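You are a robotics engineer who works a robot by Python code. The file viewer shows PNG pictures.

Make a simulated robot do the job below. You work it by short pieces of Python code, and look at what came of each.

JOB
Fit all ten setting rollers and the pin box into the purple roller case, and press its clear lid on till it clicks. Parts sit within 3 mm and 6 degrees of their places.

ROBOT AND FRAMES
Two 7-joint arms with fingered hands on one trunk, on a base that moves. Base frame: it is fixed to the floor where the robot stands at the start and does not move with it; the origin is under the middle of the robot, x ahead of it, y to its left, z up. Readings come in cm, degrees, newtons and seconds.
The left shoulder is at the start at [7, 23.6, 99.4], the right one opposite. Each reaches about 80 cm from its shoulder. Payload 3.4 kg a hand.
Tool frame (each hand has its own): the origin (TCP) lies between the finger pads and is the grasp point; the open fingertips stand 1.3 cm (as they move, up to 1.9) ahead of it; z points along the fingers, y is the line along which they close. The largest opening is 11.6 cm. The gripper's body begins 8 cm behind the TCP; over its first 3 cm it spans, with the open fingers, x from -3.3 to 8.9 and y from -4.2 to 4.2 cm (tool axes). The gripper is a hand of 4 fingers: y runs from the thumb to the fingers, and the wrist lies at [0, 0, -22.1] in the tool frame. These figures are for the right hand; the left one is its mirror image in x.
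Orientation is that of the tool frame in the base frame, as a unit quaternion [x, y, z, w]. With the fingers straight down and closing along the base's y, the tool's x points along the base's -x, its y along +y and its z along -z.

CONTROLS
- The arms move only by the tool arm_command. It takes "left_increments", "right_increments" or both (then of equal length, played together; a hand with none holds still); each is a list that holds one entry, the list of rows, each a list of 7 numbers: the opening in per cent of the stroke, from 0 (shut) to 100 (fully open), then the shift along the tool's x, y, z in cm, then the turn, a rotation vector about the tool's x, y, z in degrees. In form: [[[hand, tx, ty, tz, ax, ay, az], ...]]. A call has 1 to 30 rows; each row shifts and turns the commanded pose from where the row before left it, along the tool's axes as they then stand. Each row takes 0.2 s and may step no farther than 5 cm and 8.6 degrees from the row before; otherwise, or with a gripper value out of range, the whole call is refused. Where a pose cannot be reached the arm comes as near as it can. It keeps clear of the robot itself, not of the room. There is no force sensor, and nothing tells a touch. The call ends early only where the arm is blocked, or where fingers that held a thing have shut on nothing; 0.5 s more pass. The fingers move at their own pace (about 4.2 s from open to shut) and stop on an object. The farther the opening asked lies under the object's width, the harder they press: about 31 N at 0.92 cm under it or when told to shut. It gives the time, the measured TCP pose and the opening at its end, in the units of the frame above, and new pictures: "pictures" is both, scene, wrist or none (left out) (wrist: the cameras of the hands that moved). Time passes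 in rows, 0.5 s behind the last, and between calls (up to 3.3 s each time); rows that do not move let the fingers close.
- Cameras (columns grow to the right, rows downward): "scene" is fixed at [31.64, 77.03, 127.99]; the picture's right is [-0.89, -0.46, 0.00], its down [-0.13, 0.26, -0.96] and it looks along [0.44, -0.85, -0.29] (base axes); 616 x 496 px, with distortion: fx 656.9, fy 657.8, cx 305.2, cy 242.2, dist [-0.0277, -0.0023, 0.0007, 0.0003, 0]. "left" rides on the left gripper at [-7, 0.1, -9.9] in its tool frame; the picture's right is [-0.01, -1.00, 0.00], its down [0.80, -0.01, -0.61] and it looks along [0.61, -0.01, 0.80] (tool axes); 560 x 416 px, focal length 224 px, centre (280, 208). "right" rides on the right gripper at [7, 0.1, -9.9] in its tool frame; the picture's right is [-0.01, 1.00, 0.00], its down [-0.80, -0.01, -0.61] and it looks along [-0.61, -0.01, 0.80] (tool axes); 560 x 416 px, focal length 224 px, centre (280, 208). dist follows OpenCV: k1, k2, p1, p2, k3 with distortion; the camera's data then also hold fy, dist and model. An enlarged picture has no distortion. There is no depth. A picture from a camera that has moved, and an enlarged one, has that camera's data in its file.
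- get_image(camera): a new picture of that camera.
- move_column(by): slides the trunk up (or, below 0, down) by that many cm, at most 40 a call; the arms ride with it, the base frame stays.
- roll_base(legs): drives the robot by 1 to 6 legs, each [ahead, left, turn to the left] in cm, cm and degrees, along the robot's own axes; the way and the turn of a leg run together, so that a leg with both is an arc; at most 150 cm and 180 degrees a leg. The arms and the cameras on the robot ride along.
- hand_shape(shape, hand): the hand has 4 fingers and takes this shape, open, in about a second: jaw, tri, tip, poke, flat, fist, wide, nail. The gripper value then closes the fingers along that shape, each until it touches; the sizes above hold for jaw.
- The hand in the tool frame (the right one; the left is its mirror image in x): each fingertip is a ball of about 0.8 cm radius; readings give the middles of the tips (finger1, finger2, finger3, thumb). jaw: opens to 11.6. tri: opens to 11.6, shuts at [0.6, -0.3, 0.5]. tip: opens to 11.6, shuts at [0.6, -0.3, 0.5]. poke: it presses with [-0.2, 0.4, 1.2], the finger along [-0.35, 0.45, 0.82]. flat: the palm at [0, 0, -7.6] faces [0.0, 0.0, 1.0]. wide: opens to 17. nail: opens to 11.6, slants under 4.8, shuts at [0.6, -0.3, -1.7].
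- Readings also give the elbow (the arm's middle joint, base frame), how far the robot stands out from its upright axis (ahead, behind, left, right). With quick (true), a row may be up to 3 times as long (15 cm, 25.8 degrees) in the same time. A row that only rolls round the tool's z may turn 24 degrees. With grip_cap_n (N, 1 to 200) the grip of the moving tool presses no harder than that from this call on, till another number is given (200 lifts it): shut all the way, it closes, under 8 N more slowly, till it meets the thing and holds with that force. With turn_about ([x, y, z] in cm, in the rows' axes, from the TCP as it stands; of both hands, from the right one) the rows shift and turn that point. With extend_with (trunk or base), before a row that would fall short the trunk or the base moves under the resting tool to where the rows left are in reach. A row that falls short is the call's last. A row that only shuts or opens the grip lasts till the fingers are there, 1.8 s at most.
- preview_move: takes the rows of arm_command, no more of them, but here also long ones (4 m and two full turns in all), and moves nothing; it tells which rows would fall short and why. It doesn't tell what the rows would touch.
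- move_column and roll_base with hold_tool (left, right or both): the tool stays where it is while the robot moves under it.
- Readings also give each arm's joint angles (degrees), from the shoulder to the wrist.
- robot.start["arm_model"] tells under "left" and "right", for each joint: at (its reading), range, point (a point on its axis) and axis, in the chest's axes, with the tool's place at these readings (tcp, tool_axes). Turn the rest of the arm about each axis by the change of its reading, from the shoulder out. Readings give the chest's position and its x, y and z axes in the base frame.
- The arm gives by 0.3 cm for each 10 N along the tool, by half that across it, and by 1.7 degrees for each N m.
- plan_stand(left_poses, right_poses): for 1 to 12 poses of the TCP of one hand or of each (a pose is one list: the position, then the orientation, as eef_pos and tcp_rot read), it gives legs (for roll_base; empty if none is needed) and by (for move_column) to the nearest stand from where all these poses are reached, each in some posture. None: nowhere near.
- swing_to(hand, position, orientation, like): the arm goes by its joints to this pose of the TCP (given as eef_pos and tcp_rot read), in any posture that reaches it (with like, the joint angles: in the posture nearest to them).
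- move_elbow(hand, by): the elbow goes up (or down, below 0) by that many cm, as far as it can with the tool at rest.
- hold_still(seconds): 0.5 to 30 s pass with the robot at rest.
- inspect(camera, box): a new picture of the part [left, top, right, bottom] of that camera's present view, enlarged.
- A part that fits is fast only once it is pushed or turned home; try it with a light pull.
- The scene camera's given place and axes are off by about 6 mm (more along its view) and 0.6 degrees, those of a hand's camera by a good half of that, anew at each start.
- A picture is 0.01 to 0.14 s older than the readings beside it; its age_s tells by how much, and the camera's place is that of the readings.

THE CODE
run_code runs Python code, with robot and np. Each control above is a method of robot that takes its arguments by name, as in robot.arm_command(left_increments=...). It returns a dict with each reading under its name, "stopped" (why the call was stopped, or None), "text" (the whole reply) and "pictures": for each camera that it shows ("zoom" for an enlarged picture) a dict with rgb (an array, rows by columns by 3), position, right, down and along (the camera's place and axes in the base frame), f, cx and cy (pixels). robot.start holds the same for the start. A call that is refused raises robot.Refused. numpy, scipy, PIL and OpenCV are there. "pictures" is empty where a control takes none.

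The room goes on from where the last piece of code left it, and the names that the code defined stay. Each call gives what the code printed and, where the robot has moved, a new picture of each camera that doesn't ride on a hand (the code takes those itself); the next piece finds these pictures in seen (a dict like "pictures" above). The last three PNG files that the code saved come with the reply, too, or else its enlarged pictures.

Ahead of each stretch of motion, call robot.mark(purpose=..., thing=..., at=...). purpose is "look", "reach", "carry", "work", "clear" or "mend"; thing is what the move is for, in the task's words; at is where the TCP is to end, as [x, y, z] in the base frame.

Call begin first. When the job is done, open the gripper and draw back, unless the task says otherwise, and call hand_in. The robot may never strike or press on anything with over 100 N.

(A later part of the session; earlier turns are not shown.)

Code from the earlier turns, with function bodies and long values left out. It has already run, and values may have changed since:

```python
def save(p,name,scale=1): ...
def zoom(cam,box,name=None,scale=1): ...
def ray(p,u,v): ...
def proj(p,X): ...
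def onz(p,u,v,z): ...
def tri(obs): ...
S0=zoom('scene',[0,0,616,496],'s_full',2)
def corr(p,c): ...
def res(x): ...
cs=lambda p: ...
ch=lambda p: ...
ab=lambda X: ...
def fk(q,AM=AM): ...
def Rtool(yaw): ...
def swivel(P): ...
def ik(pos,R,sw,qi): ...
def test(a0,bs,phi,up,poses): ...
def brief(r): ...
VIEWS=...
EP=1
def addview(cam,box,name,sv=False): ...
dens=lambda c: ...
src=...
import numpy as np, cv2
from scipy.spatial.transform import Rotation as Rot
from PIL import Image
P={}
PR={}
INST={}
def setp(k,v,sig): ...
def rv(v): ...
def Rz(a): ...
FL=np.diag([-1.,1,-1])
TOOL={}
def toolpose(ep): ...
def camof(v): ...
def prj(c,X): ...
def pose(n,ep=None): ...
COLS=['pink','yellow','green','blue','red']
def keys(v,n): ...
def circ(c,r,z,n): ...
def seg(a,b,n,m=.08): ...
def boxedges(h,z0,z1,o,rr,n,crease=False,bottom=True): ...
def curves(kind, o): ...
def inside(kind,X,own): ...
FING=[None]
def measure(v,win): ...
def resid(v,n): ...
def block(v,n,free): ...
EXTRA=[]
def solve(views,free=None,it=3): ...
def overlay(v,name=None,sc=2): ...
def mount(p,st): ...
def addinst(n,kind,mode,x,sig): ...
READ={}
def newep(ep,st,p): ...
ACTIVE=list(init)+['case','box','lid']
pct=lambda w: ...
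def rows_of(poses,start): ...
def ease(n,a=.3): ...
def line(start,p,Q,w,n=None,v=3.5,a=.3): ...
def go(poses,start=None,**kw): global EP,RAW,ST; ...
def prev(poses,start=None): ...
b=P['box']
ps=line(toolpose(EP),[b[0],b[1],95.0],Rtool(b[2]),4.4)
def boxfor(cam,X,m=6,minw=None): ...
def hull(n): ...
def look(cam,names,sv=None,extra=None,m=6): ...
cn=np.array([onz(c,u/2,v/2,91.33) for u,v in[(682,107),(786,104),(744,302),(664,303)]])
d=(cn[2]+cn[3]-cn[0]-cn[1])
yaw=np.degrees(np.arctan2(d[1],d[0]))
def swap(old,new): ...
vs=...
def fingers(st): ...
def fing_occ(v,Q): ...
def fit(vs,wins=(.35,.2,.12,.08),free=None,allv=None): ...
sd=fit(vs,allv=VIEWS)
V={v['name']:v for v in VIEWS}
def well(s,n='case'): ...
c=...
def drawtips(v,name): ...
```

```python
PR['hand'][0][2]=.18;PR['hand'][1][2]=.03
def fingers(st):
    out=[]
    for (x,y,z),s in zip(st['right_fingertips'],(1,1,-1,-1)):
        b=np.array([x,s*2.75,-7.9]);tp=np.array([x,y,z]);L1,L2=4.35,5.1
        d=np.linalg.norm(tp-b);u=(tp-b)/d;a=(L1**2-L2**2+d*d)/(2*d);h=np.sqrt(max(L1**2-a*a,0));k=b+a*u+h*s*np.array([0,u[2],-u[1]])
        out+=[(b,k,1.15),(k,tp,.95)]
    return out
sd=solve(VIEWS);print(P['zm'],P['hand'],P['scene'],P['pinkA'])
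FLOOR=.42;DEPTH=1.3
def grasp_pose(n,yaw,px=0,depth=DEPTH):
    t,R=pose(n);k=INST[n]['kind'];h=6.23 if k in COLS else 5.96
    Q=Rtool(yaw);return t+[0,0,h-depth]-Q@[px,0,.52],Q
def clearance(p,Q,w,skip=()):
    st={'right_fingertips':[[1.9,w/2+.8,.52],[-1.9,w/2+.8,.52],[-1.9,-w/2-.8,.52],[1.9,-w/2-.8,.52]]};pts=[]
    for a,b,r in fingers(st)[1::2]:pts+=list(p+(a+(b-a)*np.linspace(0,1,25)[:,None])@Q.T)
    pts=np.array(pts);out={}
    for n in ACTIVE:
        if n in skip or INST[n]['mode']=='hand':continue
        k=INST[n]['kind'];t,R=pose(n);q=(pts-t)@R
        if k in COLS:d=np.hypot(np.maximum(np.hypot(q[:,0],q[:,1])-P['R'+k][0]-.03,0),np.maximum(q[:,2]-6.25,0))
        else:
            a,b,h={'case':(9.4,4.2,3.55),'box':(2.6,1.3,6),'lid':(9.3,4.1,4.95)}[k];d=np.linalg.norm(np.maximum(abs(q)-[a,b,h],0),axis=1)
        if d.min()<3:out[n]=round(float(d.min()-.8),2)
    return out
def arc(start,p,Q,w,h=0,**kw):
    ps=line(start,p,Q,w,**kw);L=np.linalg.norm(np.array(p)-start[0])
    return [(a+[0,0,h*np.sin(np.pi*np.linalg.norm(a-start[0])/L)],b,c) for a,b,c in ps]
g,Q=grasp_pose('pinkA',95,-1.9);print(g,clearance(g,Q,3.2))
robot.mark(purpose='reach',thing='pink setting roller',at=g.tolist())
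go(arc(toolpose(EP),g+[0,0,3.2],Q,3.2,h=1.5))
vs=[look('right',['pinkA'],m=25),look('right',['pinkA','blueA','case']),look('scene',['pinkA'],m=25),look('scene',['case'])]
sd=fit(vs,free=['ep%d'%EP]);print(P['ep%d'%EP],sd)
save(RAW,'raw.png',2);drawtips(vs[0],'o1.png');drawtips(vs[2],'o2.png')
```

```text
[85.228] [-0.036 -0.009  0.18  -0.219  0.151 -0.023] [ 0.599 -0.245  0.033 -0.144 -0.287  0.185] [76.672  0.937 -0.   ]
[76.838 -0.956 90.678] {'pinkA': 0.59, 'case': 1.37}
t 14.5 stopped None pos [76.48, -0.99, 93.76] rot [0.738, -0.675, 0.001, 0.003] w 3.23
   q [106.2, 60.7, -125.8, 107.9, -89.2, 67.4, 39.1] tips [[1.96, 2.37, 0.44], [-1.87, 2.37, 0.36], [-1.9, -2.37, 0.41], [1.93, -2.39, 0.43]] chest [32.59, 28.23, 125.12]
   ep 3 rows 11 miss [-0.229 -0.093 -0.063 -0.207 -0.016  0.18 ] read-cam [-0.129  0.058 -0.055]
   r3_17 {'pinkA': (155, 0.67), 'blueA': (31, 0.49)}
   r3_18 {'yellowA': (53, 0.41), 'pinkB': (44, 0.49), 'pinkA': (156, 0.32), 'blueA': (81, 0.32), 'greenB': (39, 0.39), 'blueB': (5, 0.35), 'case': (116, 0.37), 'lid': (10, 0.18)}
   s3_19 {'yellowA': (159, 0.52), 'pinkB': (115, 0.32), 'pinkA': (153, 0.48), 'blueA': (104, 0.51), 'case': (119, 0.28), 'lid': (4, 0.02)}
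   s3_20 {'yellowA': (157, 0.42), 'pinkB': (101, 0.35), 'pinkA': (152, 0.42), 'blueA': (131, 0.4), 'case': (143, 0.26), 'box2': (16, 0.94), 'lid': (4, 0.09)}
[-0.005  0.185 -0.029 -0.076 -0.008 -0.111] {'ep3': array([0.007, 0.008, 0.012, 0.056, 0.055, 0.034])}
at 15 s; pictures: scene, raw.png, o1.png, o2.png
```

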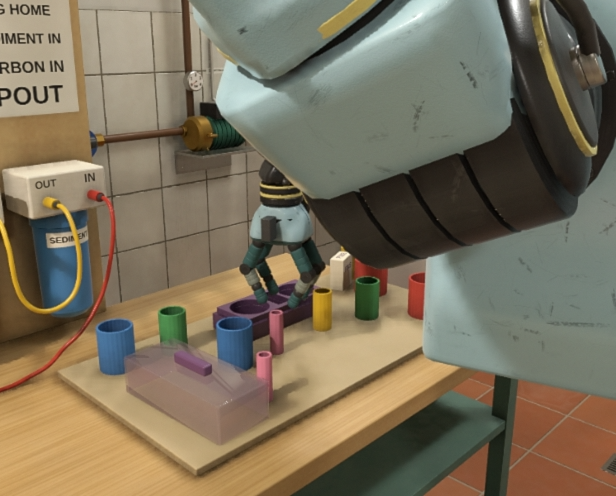

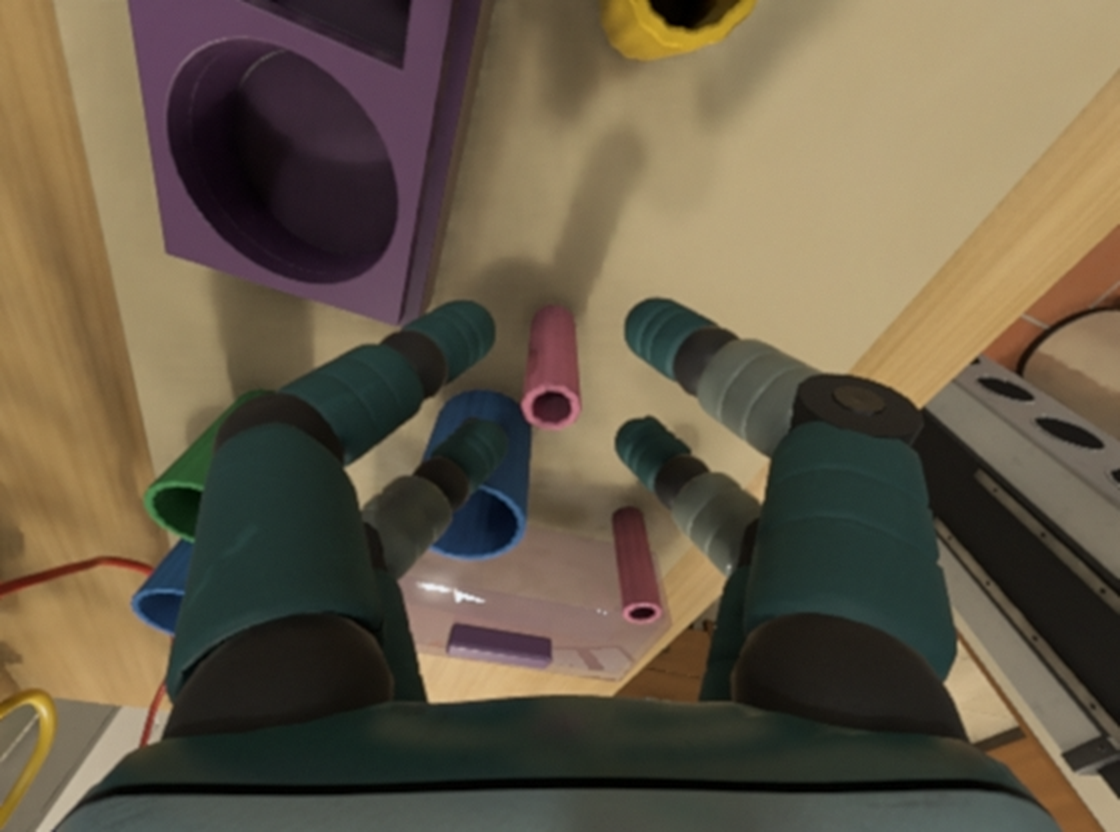

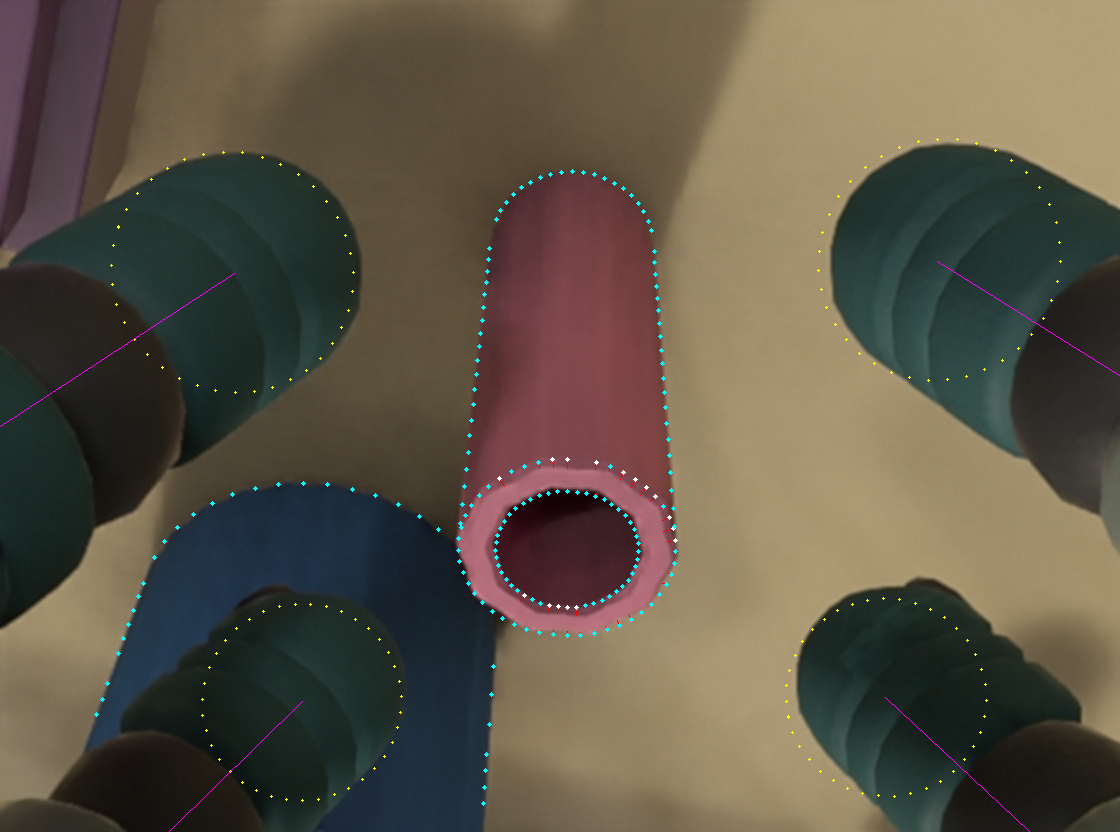

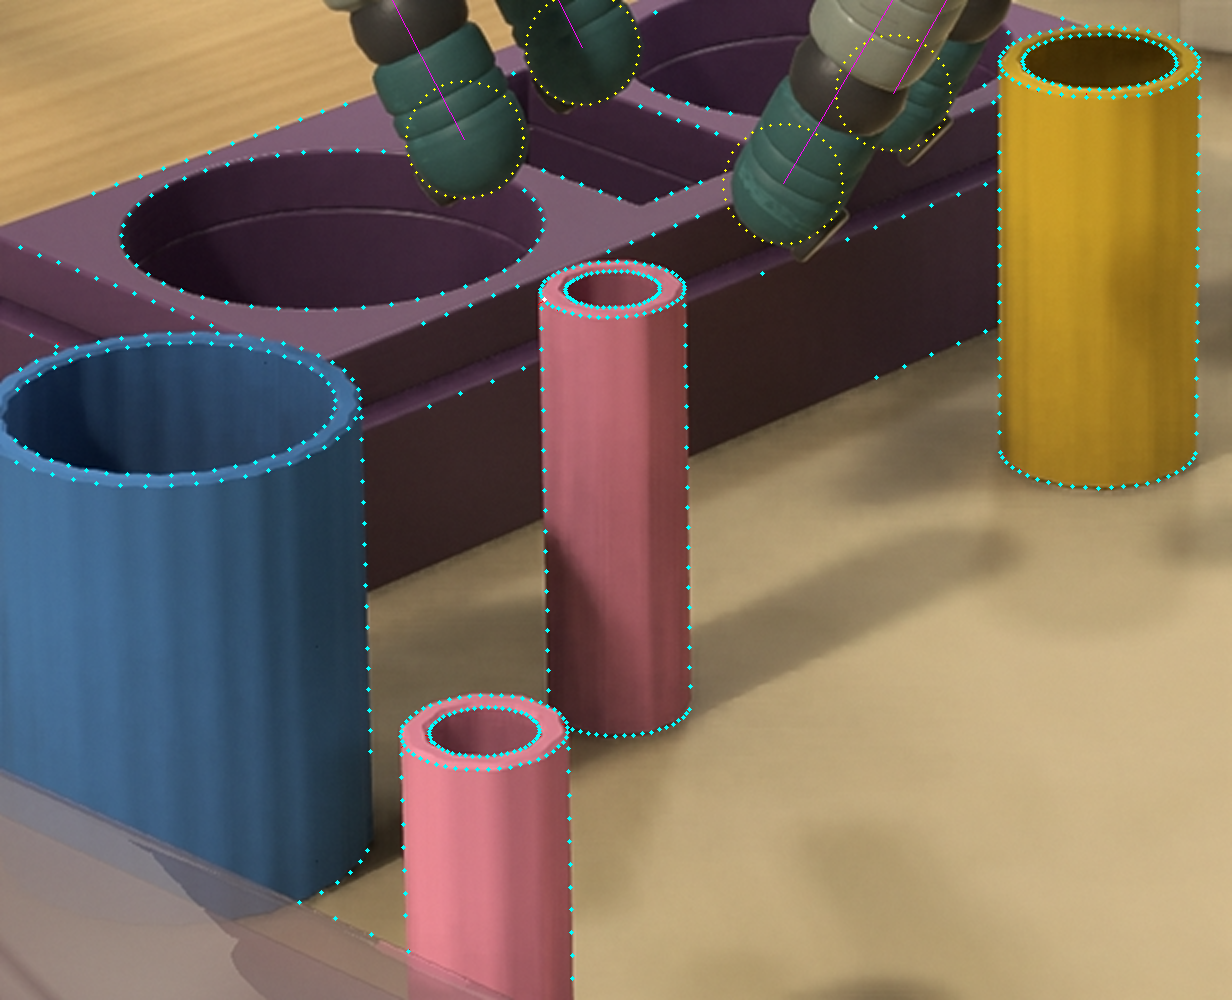

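```python
_curves0=curves
setp('H',[6.25,.04],[.3,.05])
def curves(kind,o):
    if kind not in COLS:return _curves0(kind,o)
    out=[];ro,ri=P['R'+kind];H,c1=P['H'];n=48;c=.06
    for r,sg in((ro,1),(ri,-1)):
        X,T,N=circ((0,0),r,H,n);N=N*sg;fr=((o-X)*N).sum(1)>0
        nn=np.cross(T,o-X);nn/=np.linalg.norm(nn,axis=1)[:,None];nn*=np.where((nn*(N+[0,0,1])).sum(1)<0,-1,1)[:,None]
        X=np.where(fr[:,None],X-c1*N,X-c*(N+[0,0,1])+c*nn)
        out.append((X,T,-N,np.full(n,True),fr*1 if sg>0 else np.full(n,1)))
    X,T,N=circ((0,0),ro,0,n);D=o-X;fr=(D*N).sum(1)/np.linalg.norm(D,axis=1)>.06
    nn=np.cross(T,D);nn/=np.linalg.norm(nn,axis=1)[:,None];nn*=np.where((nn*(N-[0,0,1])).sum(1)<0,-1,1)[:,None]
    out.append((X-c*(N-[0,0,1])+c*nn,T,-N,fr,np.full(n,0)))
    d=np.hypot(o[0],o[1]);a=np.arctan2(o[1],o[0]);b=np.arccos(min(ro/d,1))
    for s in(-1,1):
        N=np.array([np.cos(a+s*b),np.sin(a+s*b),0]);X,T=seg(N*ro,N*ro+[0,0,H],20,.04)
        out.append((X,T,np.tile(-N,(20,1)),np.full(20,d>ro*1.5+1),np.full(20,0)))
    return [np.concatenate(z) for z in zip(*out)]
v17=vs[0]
def mid_res():
    c=camof(v17);t,R=toolpose(3);u=prj(c,np.array([[1.9,0,.42],[-1.9,0,.42]])@R.T+t)*2
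    return np.r_[(u[:,0]-[596,601])/2,(u[:,1]-[269,692])/6]
EXTRA.append((['hand'],mid_res))
sd=fit(VIEWS,wins=(.1,.08))
for k in sd:print(k,P[k],sd[k])
print(READ)
def fkworld(st):
    C=np.array(st['chest axes']).T;p,R,_=fk(np.array(st['right_joint angles']));return np.array(st['chest position'])+C@p,C@R
for v in VIEWS[::4]:print(v['ep'],fkworld(v['st'])[0]-TOOL[v['ep']][0])
drawtips(vs[0],'o1.png')
```

```text
s_case {'yellowA': (158, 0.49), 'pinkB': (57, 0.42), 'pinkA': (153, 0.48), 'blueA': (127, 0.45), 'case': (242, 0.22), 'box': (45, 0.21), 'lid': (4, 0.1)}
   s_lid {'pinkB': (129, 0.37), 'pinkA': (153, 0.42), 'blueA': (135, 0.36), 'greenB': (125, 0.39), 'blueB': (135, 0.37), 'case': (143, 0.2), 'lid': (95, 0.3)}
   s_right {'redA': (155, 0.41), 'redB': (140, 0.47), 'greenA': (158, 0.41), 'yellowB': (127, 0.45), 'yellowA': (26, 0.29)}
   r_a {'redA': (152, 0.22), 'redB': (147, 0.25), 'greenA': (158, 0.29), 'yellowB': (129, 0.39), 'yellowA': (146, 0.25), 'case': (248, 0.48), 'box': (71, 0.44)}
   r_lid {'pinkB': (124, 0.49), 'lid': (77, 0.21)}
   r_case {'greenA': (78, 0.53), 'yellowA': (139, 0.48), 'case': (246, 0.19), 'box': (7, 0.4)}
   r1_case {'yellowA': (13, 0.51), 'pinkA': (70, 0.56), 'case': (304, 0.3), 'box': (17, 0.29)}
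   r1_rol {'pinkA': (136, 0.48), 'blueA': (96, 0.7), 'greenB': (156, 0.38), 'blueB': (144, 0.36), 'case': (154, 0.2), 'lid': (74, 0.16)}
   r1_lid {'blueA': (34, 0.91), 'lid': (90, 0.25)}
   r1_box {'yellowB': (16, 0.56), 'case': (22, 0.34), 'box': (71, 0.21)}
   r2_10 {'case': (44, 0.25), 'box2': (27, 0.25)}
   s2_11 {'redB': (94, 0.32), 'greenA': (117, 0.34), 'yellowB': (59, 0.52), 'yellowA': (102, 0.45), 'case': (145, 0.28), 'box2': (71, 0.15)}
   r2_12 {'redA': (18, 0.56), 'redB': (140, 0.3), 'yellowB': (28, 0.33), 'box2': (63, 0.2)}
   r2_13 {'yellowA': (41, 0.85), 'pinkA': (46, 0.83), 'blueA': (21, 0.26), 'greenB': (27, 0.26), 'case': (184, 0.31)}
   r2_14 {'redB': (50, 0.24), 'box2': (65, 0.18)}
   s2_15 {'yellowA': (159, 0.44), 'pinkB': (107, 0.47), 'pinkA': (153, 0.49), 'blueA': (130, 0.42), 'case': (231, 0.26), 'box2': (16, 0.32), 'lid': (6, 0.11)}
   s2_16 {'pinkB': (129, 0.38), 'pinkA': (153, 0.43), 'blueA': (132, 0.37), 'greenB': (126, 0.43), 'blueB': (134, 0.35), 'case': (107, 0.2), 'lid': (95, 0.32)}
   r3_17 {'pinkA': (156, 0.57), 'blueA': (30, 0.3)}
   r3_18 {'yellowA': (53, 0.45), 'pinkB': (44, 0.37), 'pinkA': (156, 0.36), 'blueA': (83, 0.27), 'greenB': (42, 0.44), 'blueB': (5, 0.5), 'case': (114, 0.32), 'lid': (10, 0.17)}
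   s3_19 {'yellowA': (159, 0.54), 'pinkB': (114, 0.42), 'pinkA': (153, 0.5), 'blueA': (103, 0.58), 'case': (122, 0.25), 'lid': (4, 0.04)}
   s3_20 {'yellowA': (159, 0.51), 'pinkB': (101, 0.49), 'pinkA': (152, 0.48), 'blueA': (129, 0.45), 'case': (145, 0.24), 'box2': (16, 0.91), 'lid': (4, 0.12)}
ep0 [ 0.056 -0.02  -0.006  0.039 -0.055 -0.005] [0.034 0.035 0.028 0.05  0.053 0.046]
ep1 [-0.022  0.054 -0.021  0.06   0.022  0.071] [0.033 0.031 0.026 0.052 0.063 0.045]
scene [ 0.572 -0.46   0.043 -0.139 -0.275  0.26 ] [0.118 0.109 0.061 0.016 0.02  0.068]
hand [-0.082 -0.07   0.178 -0.187  0.157 -0.074] [0.03  0.016 0.028 0.047 0.05  0.074]
zm [85.253] [0.044]
H [6.249 0.002] [0.009 0.004]
Rpink [0.989 0.635] [0.003 0.004]
Ryellow [1.487 1.132] [0.004 0.007]
Rgreen [1.985 1.637] [0.005 0.007]
Rblue [2.493 2.143] [0.004 0.006]
Rred [2.987 2.646] [0.005 0.007]
cdim [8.9   3.692 3.545 5.204 3.153 1.453 2.748 9.389 4.192 2.512 0.3  ] [0.012 0.007 0.007 0.008 0.005 0.008 0.011 0.013 0.009 0.011 0.3  ]
bdim [2.595 1.295 5.966] [0.009 0.006 0.017]
ldim [9.074 4.086 4.952 3.175 0.656 1.427] [0.026 0.02  0.025 0.04  0.026 0.044]
redA [ 61.818 -23.129  -0.   ] [0.032 0.032 0.01 ]
redB [ 73.913 -28.519  -0.   ] [0.033 0.033 0.01 ]
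greenA [ 70.195 -17.63    0.   ] [0.027 0.027 0.01 ]
yellowB [ 80.595 -33.55    0.   ] [0.038 0.037 0.01 ]
yellowA [ 74.637 -10.011   0.   ] [0.024 0.026 0.01 ]
pinkB [71.271 13.24   0.   ] [0.037 0.036 0.01 ]
pinkA [76.688  0.872 -0.   ] [0.027 0.028 0.01 ]
blueA [79.832  6.995  0.   ] [0.032 0.032 0.01 ]
greenB [90.447  7.303 -0.   ] [0.038 0.037 0.01 ]
blueB [94.094 15.191  0.   ] [0.046 0.044 0.01 ]
case [83.474 -9.866 74.145] [0.026 0.028 0.079]
box [ 84.196 -24.661  94.484] [0.032 0.036 0.247]
lid [ 78.251  18.352 -14.035] [0.046 0.042 0.225]
ep2 [-0.007 -0.09   0.014 -0.078  0.118  0.   ] [0.031 0.029 0.025 0.053 0.058 0.047]
box2 [ 79.902 -28.638  95.513] [0.033 0.035 0.269]
ep3 [-0.044  0.084 -0.022 -0.066  0.01  -0.082] [0.027 0.027 0.025 0.063 0.062 0.049]
{0: array([ 0.058, -0.031,  0.018, -0.   ,  0.014, -0.01 ]), 1: array([ 0.003,  0.087, -0.053,  0.   , -0.014,  0.01 ]), 2: array([ 0.039, -0.061,  0.021, -0.084,  0.269,  0.018]), 3: array([-0.129,  0.058, -0.055, -0.124,  0.163, -0.074])}
0 [-0.3   -0.026  0.007]
0 [-0.3   -0.026  0.007]
1 [-0.19   0.069  0.136]
2 [-0.346 -0.178  0.136]
2 [-0.346 -0.178  0.136]
3 [-0.241  0.021  0.116]
at 15 s; pictures: o1.png
```

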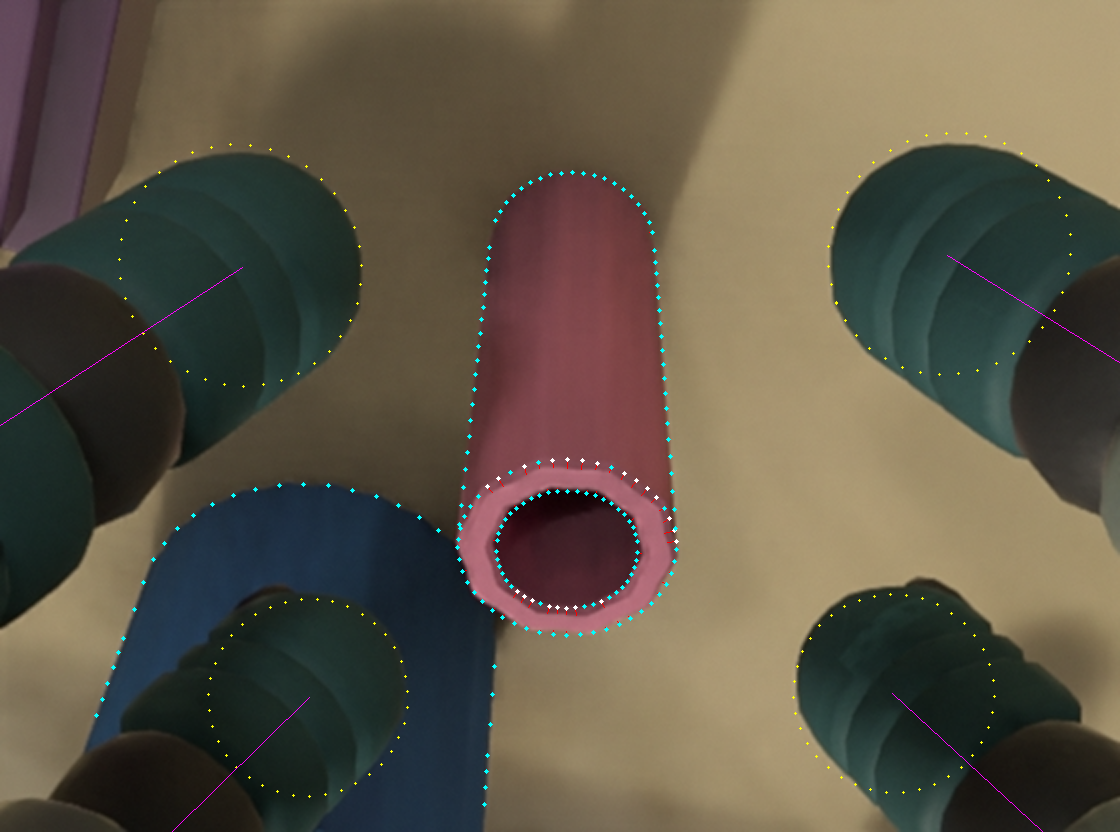

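```python
def curves(kind,o):
    if kind not in COLS:return _curves0(kind,o)
    out=[];ro,ri=P['R'+kind];H=P['H'][0];n=48;c=.07;up=np.array([0,0,1.])
    def sil(X,T,N,U):
        nn=np.cross(T,o-X);nn*=np.where((nn*(N+U)).sum(1)<0,-1,1)[:,None]
        return np.where(((nn*N).sum(1)>nn@U)[:,None],X-c*U,X-c*N)
    for r,sg in((ro,1),(ri,-1)):
        X,T,N=circ((0,0),r,H,n);N=N*sg;fr=((o-X)*N).sum(1)>0
        X=np.where(fr[:,None],X-c/2*(N+up),sil(X,T,N,up))
        out.append((X,T,-N,np.full(n,True),np.where(fr,2,0 if sg>0 else 1)))
    X,T,N=circ((0,0),ro,0,n);D=o-X;fr=(D*N).sum(1)/np.linalg.norm(D,axis=1)>.06
    out.append((sil(X,T,N,-up),T,-N,fr,np.full(n,0)))
    d=np.hypot(o[0],o[1]);a=np.arctan2(o[1],o[0]);b=np.arccos(min(ro/d,1))
    for s in(-1,1):
        N=np.array([np.cos(a+s*b),np.sin(a+s*b),0]);X,T=seg(N*ro,N*ro+[0,0,H],20,.04)
        out.append((X,T,np.tile(-N,(20,1)),np.full(20,d>ro*1.5+1),np.full(20,0)))
    return [np.concatenate(z) for z in zip(*out)]
i0=src.index('def measure');i1=src.index('OFF=0.5')
msrc=src[i0:i1].replace('ty[idx,None]==1','ty[idx,None]>=1').replace("sig=np.hypot(.6,.02*c['f']/dep[idx])","sig=np.hypot(.6,np.where(ty[idx]==2,.06,.02)*c['f']/dep[idx])")
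exec(msrc)
import io,contextlib
def quiet(f,*a,**k):
    with contextlib.redirect_stdout(io.StringIO()):return f(*a,**k)
sd=quiet(fit,VIEWS,wins=(.1,.08))
for k in['hand','scene','zm','H','Rpink','Ryellow','Rred','pinkA','case','ep3']:print(k,P[k])
g,Q=grasp_pose('pinkA',95,-1.9);print(g-toolpose(EP)[0])
go(line(toolpose(EP),g,Q,3.2,n=4))
vs=[look('right',['pinkA'],m=25),look('right',['pinkA','blueA','case']),look('scene',['pinkA'],m=25)]
sd=fit(vs,free=['ep%d'%EP]);print(P['ep%d'%EP])
def rel(n):
    t,R=toolpose(EP);p,Q=pose(n,EP);return R.T@(p-t),R.T@(p+Q[:,2]*4.93-t)
print('miss by sight',toolpose(EP)[0]-g,'roller in tool',rel('pinkA'))
drawtips(vs[0],'o1.png');drawtips(vs[2],'o2.png')
```

```text
hand [-0.093 -0.074  0.179 -0.206  0.183 -0.081]
scene [ 0.559 -0.478  0.001 -0.146 -0.284  0.269]
zm [85.223]
H [6.286 0.04 ]
Rpink [0.99  0.631]
Ryellow [1.487 1.13 ]
Rred [2.989 2.643]
pinkA [76.681  0.879 -0.   ]
case [83.471 -9.861 74.157]
ep3 [-0.049  0.086 -0.017 -0.08   0.024 -0.094]
[ 0.286 -0.052 -3.125]
t 16.4 stopped None pos [76.81, -0.93, 90.78] rot [0.738, -0.675, -0.001, -0.003] w 3.23
   q [98.2, 60.1, -122.3, 104.9, -92.4, 64.2, 38.7] tips [[1.96, 2.37, 0.44], [-1.87, 2.37, 0.36], [-1.9, -2.37, 0.41], [1.93, -2.39, 0.43]] chest [32.5, 28.3, 125.49]
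   ep 4 rows 4 miss [-0.014  0.128  0.076  0.488 -0.178 -0.035] read-cam [-0.023 -0.044  0.032]
   r4_21 {'pinkA': (157, 0.44), 'blueA': (15, 0.18)}
   r4_22 {'yellowA': (41, 0.6), 'pinkB': (26, 0.39), 'pinkA': (157, 0.32), 'blueA': (34, 0.37), 'greenB': (47, 0.39), 'case': (103, 0.29), 'lid': (12, 0.26)}
   s4_23 {'yellowA': (98, 0.26), 'pinkB': (115, 0.29), 'pinkA': (153, 0.37), 'blueA': (111, 0.31), 'case': (101, 0.27), 'lid': (4, 0.02)}
[-0.099 -0.067 -0.01  -0.109  0.032  0.118]
miss by sight [-0.113  0.061  0.066] roller in tool (array([-1.794, -0.092,  5.528]), array([-1.826, -0.108,  0.598]))
at 16 s; pictures: scene, o1.png, o2.png
```

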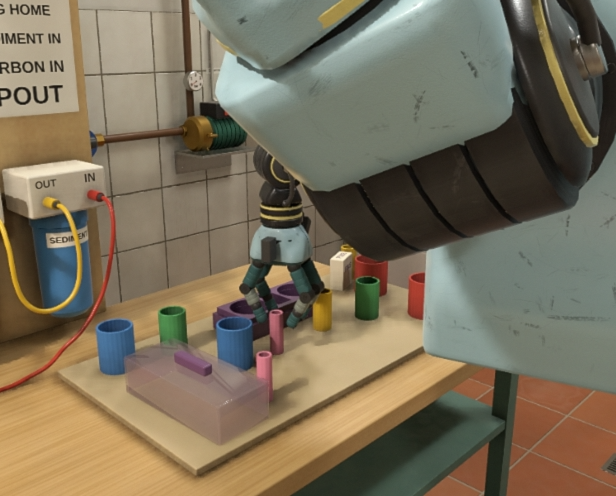

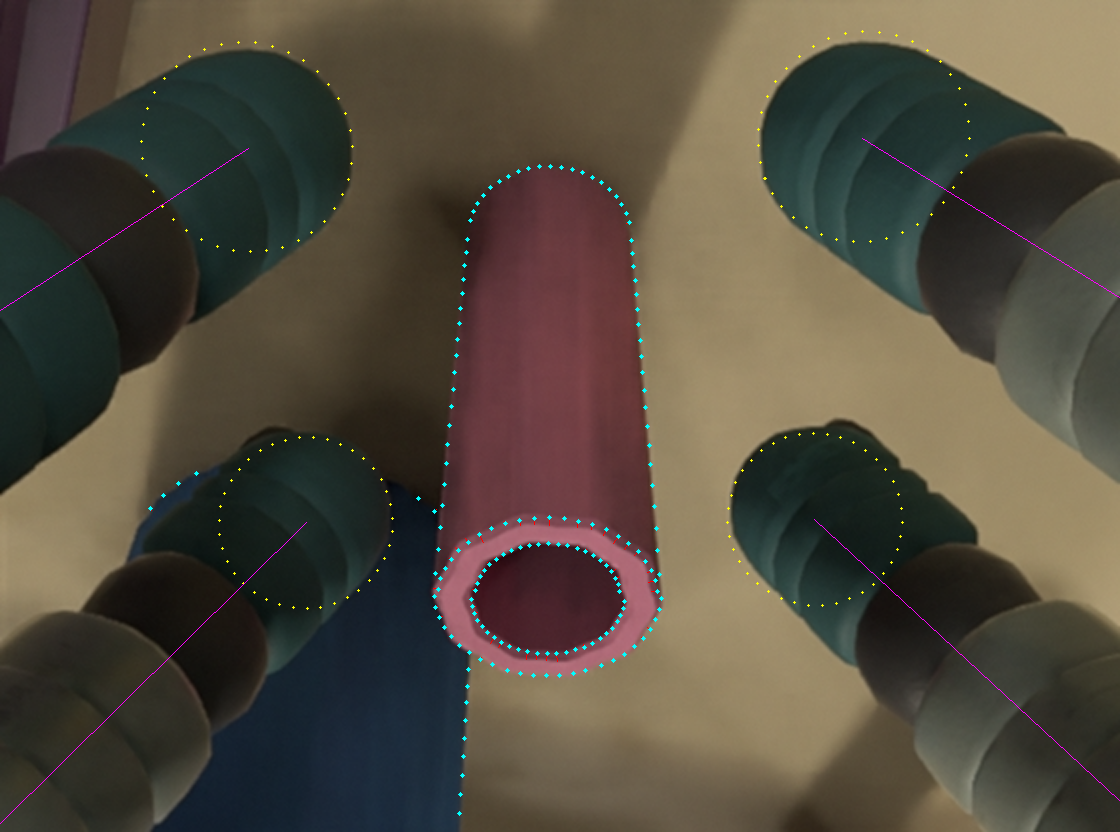

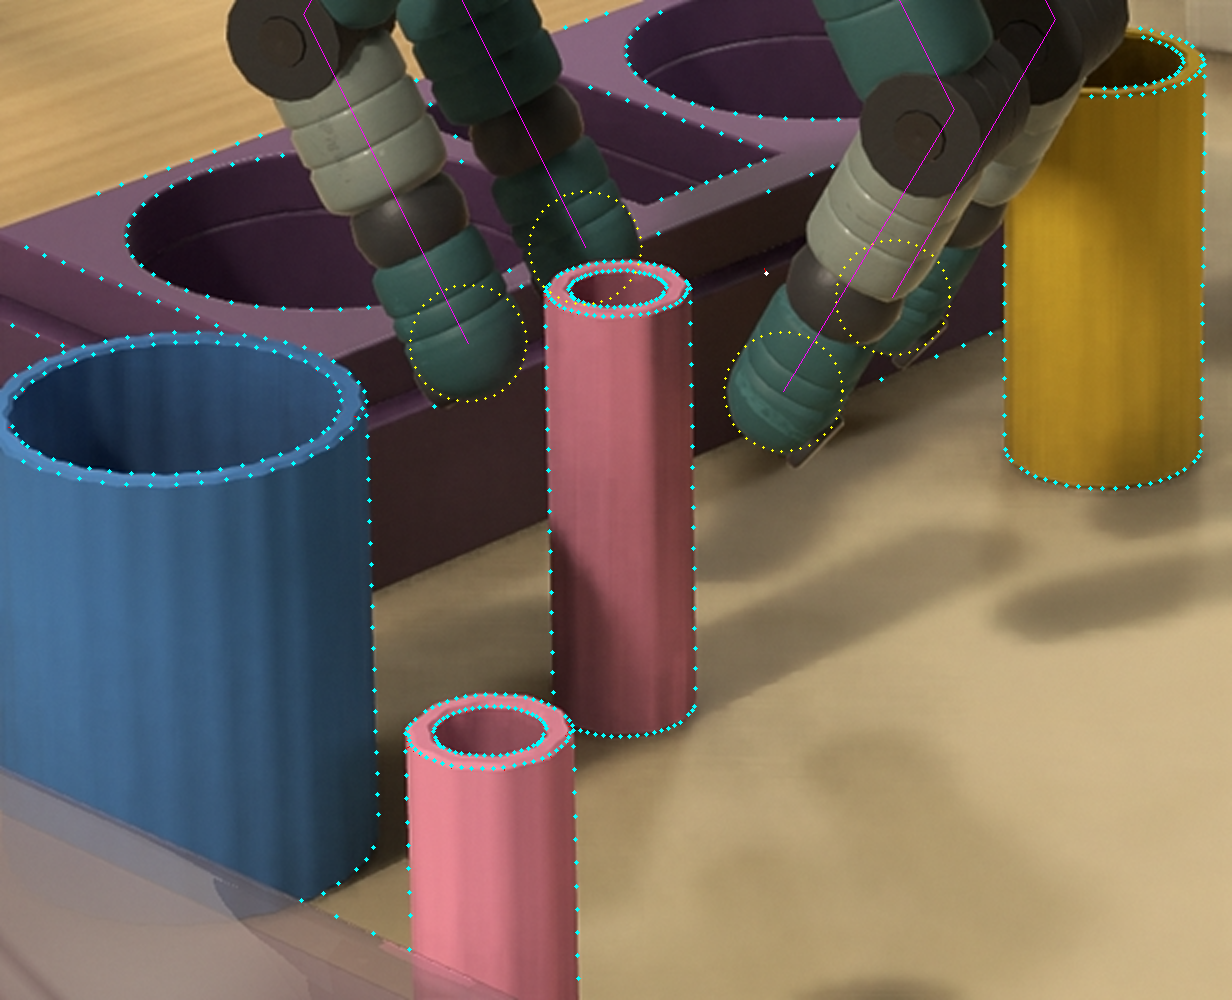

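```python
t,R=toolpose(EP);p,_=pose('pinkA');g2=p+[0,0,4.98]-R@[-1.9,0,.52];g2[2]=t[2];print(g2-t)
go([(g2,R,3.2),(g2,R,1.5)])
def hold(old,new):
    t,R=toolpose(EP);Rh=R@FL;p,Q=pose(old,EP);M=Rh.T@Q;z=M[:,2];tl=np.degrees(np.cross([0,0,1],z));Y=rv(tl).T@M
    k=INST[old]['kind'];addinst(new,k,'hand',[*(Rh.T@(p-t)),tl[0],tl[1],np.degrees(np.arctan2(Y[1,0],Y[0,0]))],[.5,.5,.5,5,5,.01 if k in COLS else 5]);swap(old,new)
hold('pinkA','pinkAh');print(P['pinkAh'])
vs=[look('right',['pinkAh'],m=25),look('right',['pinkAh','blueA','case']),look('scene',['pinkAh'],m=25)]
sd=fit(vs,free=['ep%d'%EP,'pinkAh']);print(P['ep%d'%EP],P['pinkAh'],sd['pinkAh'])
def tilt(R):return np.degrees(R[:2,2])
print('miss by sight',toolpose(EP)[0]-g2,'world',pose('pinkAh',EP)[0]-p,tilt(pose('pinkAh',EP)[1]))
drawtips(vs[0],'o1.png');drawtips(vs[2],'o2.png')
```

```text
[ 0.114 -0.064  0.   ]
t 17.9 stopped None pos [76.86, -1.18, 90.81] rot [0.737, -0.675, -0.001, -0.003] w 1.51
   q [98.2, 60.1, -122.2, 104.6, -92.3, 64.2, 38.3] tips [[1.85, 1.01, 0.25], [-1.92, 1.63, 0.45], [-1.92, -1.62, 0.47], [1.85, -1.29, 0.36]] chest [32.5, 28.3, 125.49]
   ep 5 rows 2 miss [ 0.133 -0.132 -0.039  0.031  0.052 -0.058] read-cam [-0.121 -0.03   0.11 ]
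[  2.022   0.074  -5.545   0.153   0.359 -95.027]
   r5_24 {'pinkAh': (126, 0.52), 'blueA': (20, 0.21)}
   r5_25 {'yellowA': (49, 0.57), 'pinkB': (28, 0.24), 'pinkAh': (125, 0.36), 'blueA': (37, 0.38), 'greenB': (58, 0.31), 'case': (107, 0.28), 'lid': (12, 0.14)}
   s5_26 {'yellowA': (117, 0.28), 'pinkB': (115, 0.29), 'pinkAh': (146, 0.37), 'blueA': (109, 0.32), 'case': (97, 0.28), 'lid': (4, 0.01)}
[-0.097  0.034  0.046 -0.036 -0.03   0.051] [  1.808   0.002  -5.504   0.084   0.89  -95.027] [0.026 0.015 0.014 0.175 0.26  0.01 ]
miss by sight [ 0.037 -0.099  0.007] world [ 0.054 -0.158  0.031] [-0.118  0.519]
at 18 s; pictures: scene, o1.png, o2.png
```

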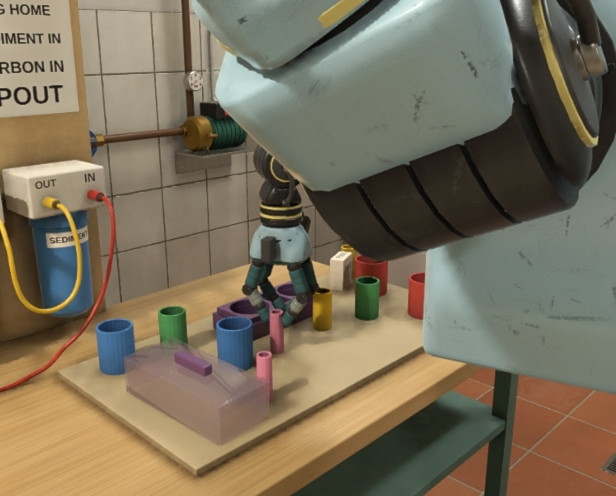

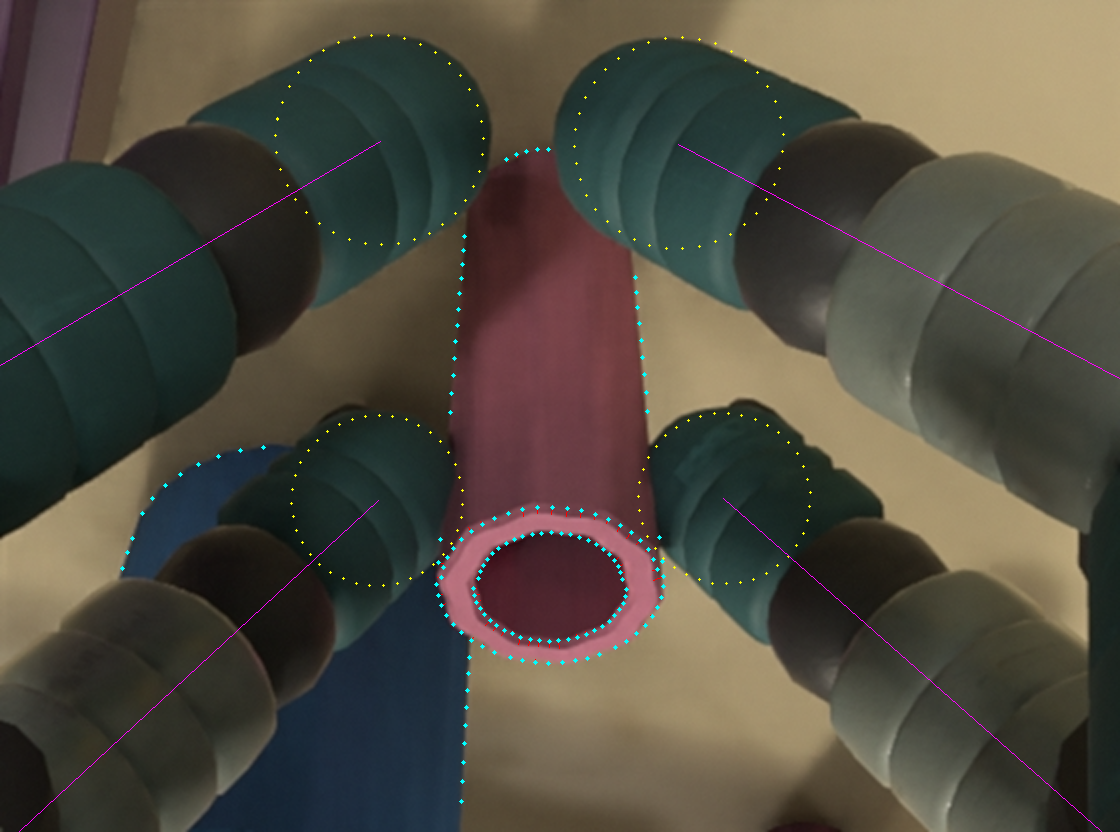

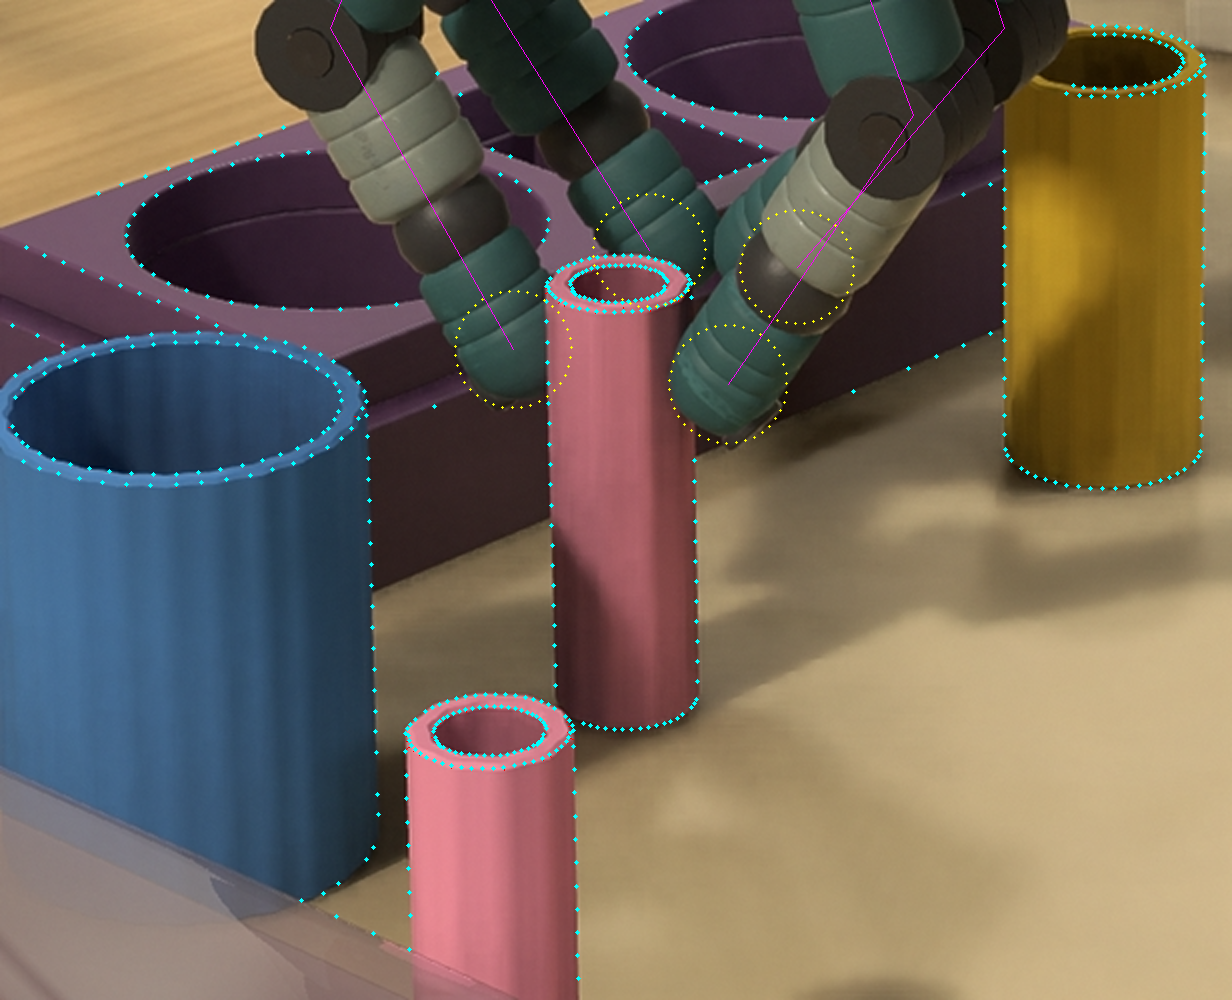

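```python
def smooth(x):x=np.clip(x,0,1);return x*x*(3-2*x)
def hop(start,p,Q,w,ztop,w0=None,ov1=1,ov2=1,vup=2.2,vdn=1.6,v=3.5,nmin=4):
    t,R=start;p=np.array(p,float);rvv=Rot.from_matrix(Q@R.T).as_rotvec()
    up=ztop-t[2];dn=ztop-p[2]
    n1=max(2,int(np.ceil(up/vup))+1);n3=max(2,int(np.ceil(dn/vdn))+1)
    n2=max(nmin,int(np.ceil(max(np.linalg.norm((p-t)[:2])/v,np.degrees(np.linalg.norm(rvv))/8.2)/.7)))
    e=np.r_[0,ease(n2)];s2=n1-ov1;s3=s2+n2-ov2;N=s3+n3;out=[]
    for k in range(1,N+1):
        s=e[int(np.clip(k-s2,0,n2))];x=t+(p-t)*s;x[2]=t[2]+up*smooth(k/n1)-dn*smooth((k-s3)/n3)
        out.append((x,Rot.from_rotvec(rvv*s).as_matrix()@R,w0 if(w0 is not None and k<=n1) else w))
    return out
def tool_for(n,pos,yaw=None,level=True,objyaw=None):
    """tool pose that puts the held thing's bottom centre at pos, upright"""
    x=P[n];M=rv([x[3],x[4],0])
    if objyaw is not None:yaw=objyaw-x[5]
    Rh=Rz(yaw)@(M.T if level else np.eye(3));return np.array(pos)-Rh@x[:3],Rh@FL
def rehold(old,new,sig=(.15,.15,.15,2,2)):
    k=INST[old]['kind'];addinst(new,k,'hand',P[old].copy(),[*sig,.01 if k in COLS else 2]);swap(old,new)
tgt=well(-1)+[0,0,FLOOR]
g,Q=tool_for('pinkAh',tgt+[0,0,.6],95)
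robot.mark(purpose='carry',thing='pink setting roller',at=(g-[0,0,.6]).tolist())
ps=hop(toolpose(EP),g,Q,1.5,toolpose(EP)[0][2]+5.8);print(np.array([a[0] for a in ps]))
go(ps)
rehold('pinkAh','pinkAh2')
vs=[look('right',['pinkAh2'],m=25),look('right',['case']),look('scene',['pinkAh2'],m=25)]
sd=fit(vs,free=['ep%d'%EP,'pinkAh2']);print(P['ep%d'%EP],P['pinkAh2'],sd['pinkAh2'])
print('miss by sight',toolpose(EP)[0]-g,'world',pose('pinkAh2',EP)[0]-tgt,tilt(pose('pinkAh2',EP)[1]))
drawtips(vs[1],'o1.png');drawtips(vs[2],'o2.png')
```

```text
[[ 76.884  -1.116  91.652]
 [ 76.884  -1.116  93.646]
 [ 76.884  -1.116  95.639]
 [ 77.143  -1.875  96.546]
 [ 77.918  -4.152  96.546]
 [ 79.004  -7.339  96.546]
 [ 80.09  -10.527  96.546]
 [ 81.176 -13.714  96.546]
 [ 81.951 -15.991  96.546]
 [ 82.21  -16.75   96.044]
 [ 82.21  -16.75   94.846]
 [ 82.21  -16.75   93.417]
 [ 82.21  -16.75   92.22 ]
 [ 82.21  -16.75   91.718]]
t 21.3 stopped None pos [82.35, -16.72, 91.78] rot [0.738, -0.675, -0.006, -0.005] w 1.45
   q [94.3, 62.7, -117.8, 74.4, -80.3, 67.5, 3.6] tips [[1.89, 1.61, 0.41], [-1.92, 1.63, 0.45], [-1.96, -1.51, 0.43], [1.96, -1.51, 0.54]] chest [32.62, 28.22, 125.55]
   ep 6 rows 14 miss [0.188 0.061 0.148 0.113 0.184 0.157] read-cam [-0.048 -0.031 -0.086]
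   r6_27 {'yellowA': (9, 0.49), 'pinkAh2': (142, 0.45), 'case': (63, 0.86)}
   r6_28 {'greenA': (17, 0.49), 'yellowA': (8, 0.27), 'pinkAh2': (144, 0.43), 'blueA': (20, 0.19), 'greenB': (9, 0.13), 'case': (102, 0.68)}
   s6_29 {'yellowB': (46, 0.4), 'yellowA': (140, 0.32), 'pinkAh2': (117, 0.35), 'blueA': (34, 0.32), 'case': (181, 0.36), 'box2': (45, 0.21)}
[-0.028 -0.001 -0.109 -0.092 -0.043 -0.027] [  1.777  -0.111  -5.577  -1.691   1.323 -95.027] [0.02  0.012 0.017 0.151 0.209 0.01 ]
miss by sight [0.16 0.06 0.04] world [0.257 0.043 0.567] [-1.666  0.252]
at 21 s; pictures: scene, o1.png, o2.png
```

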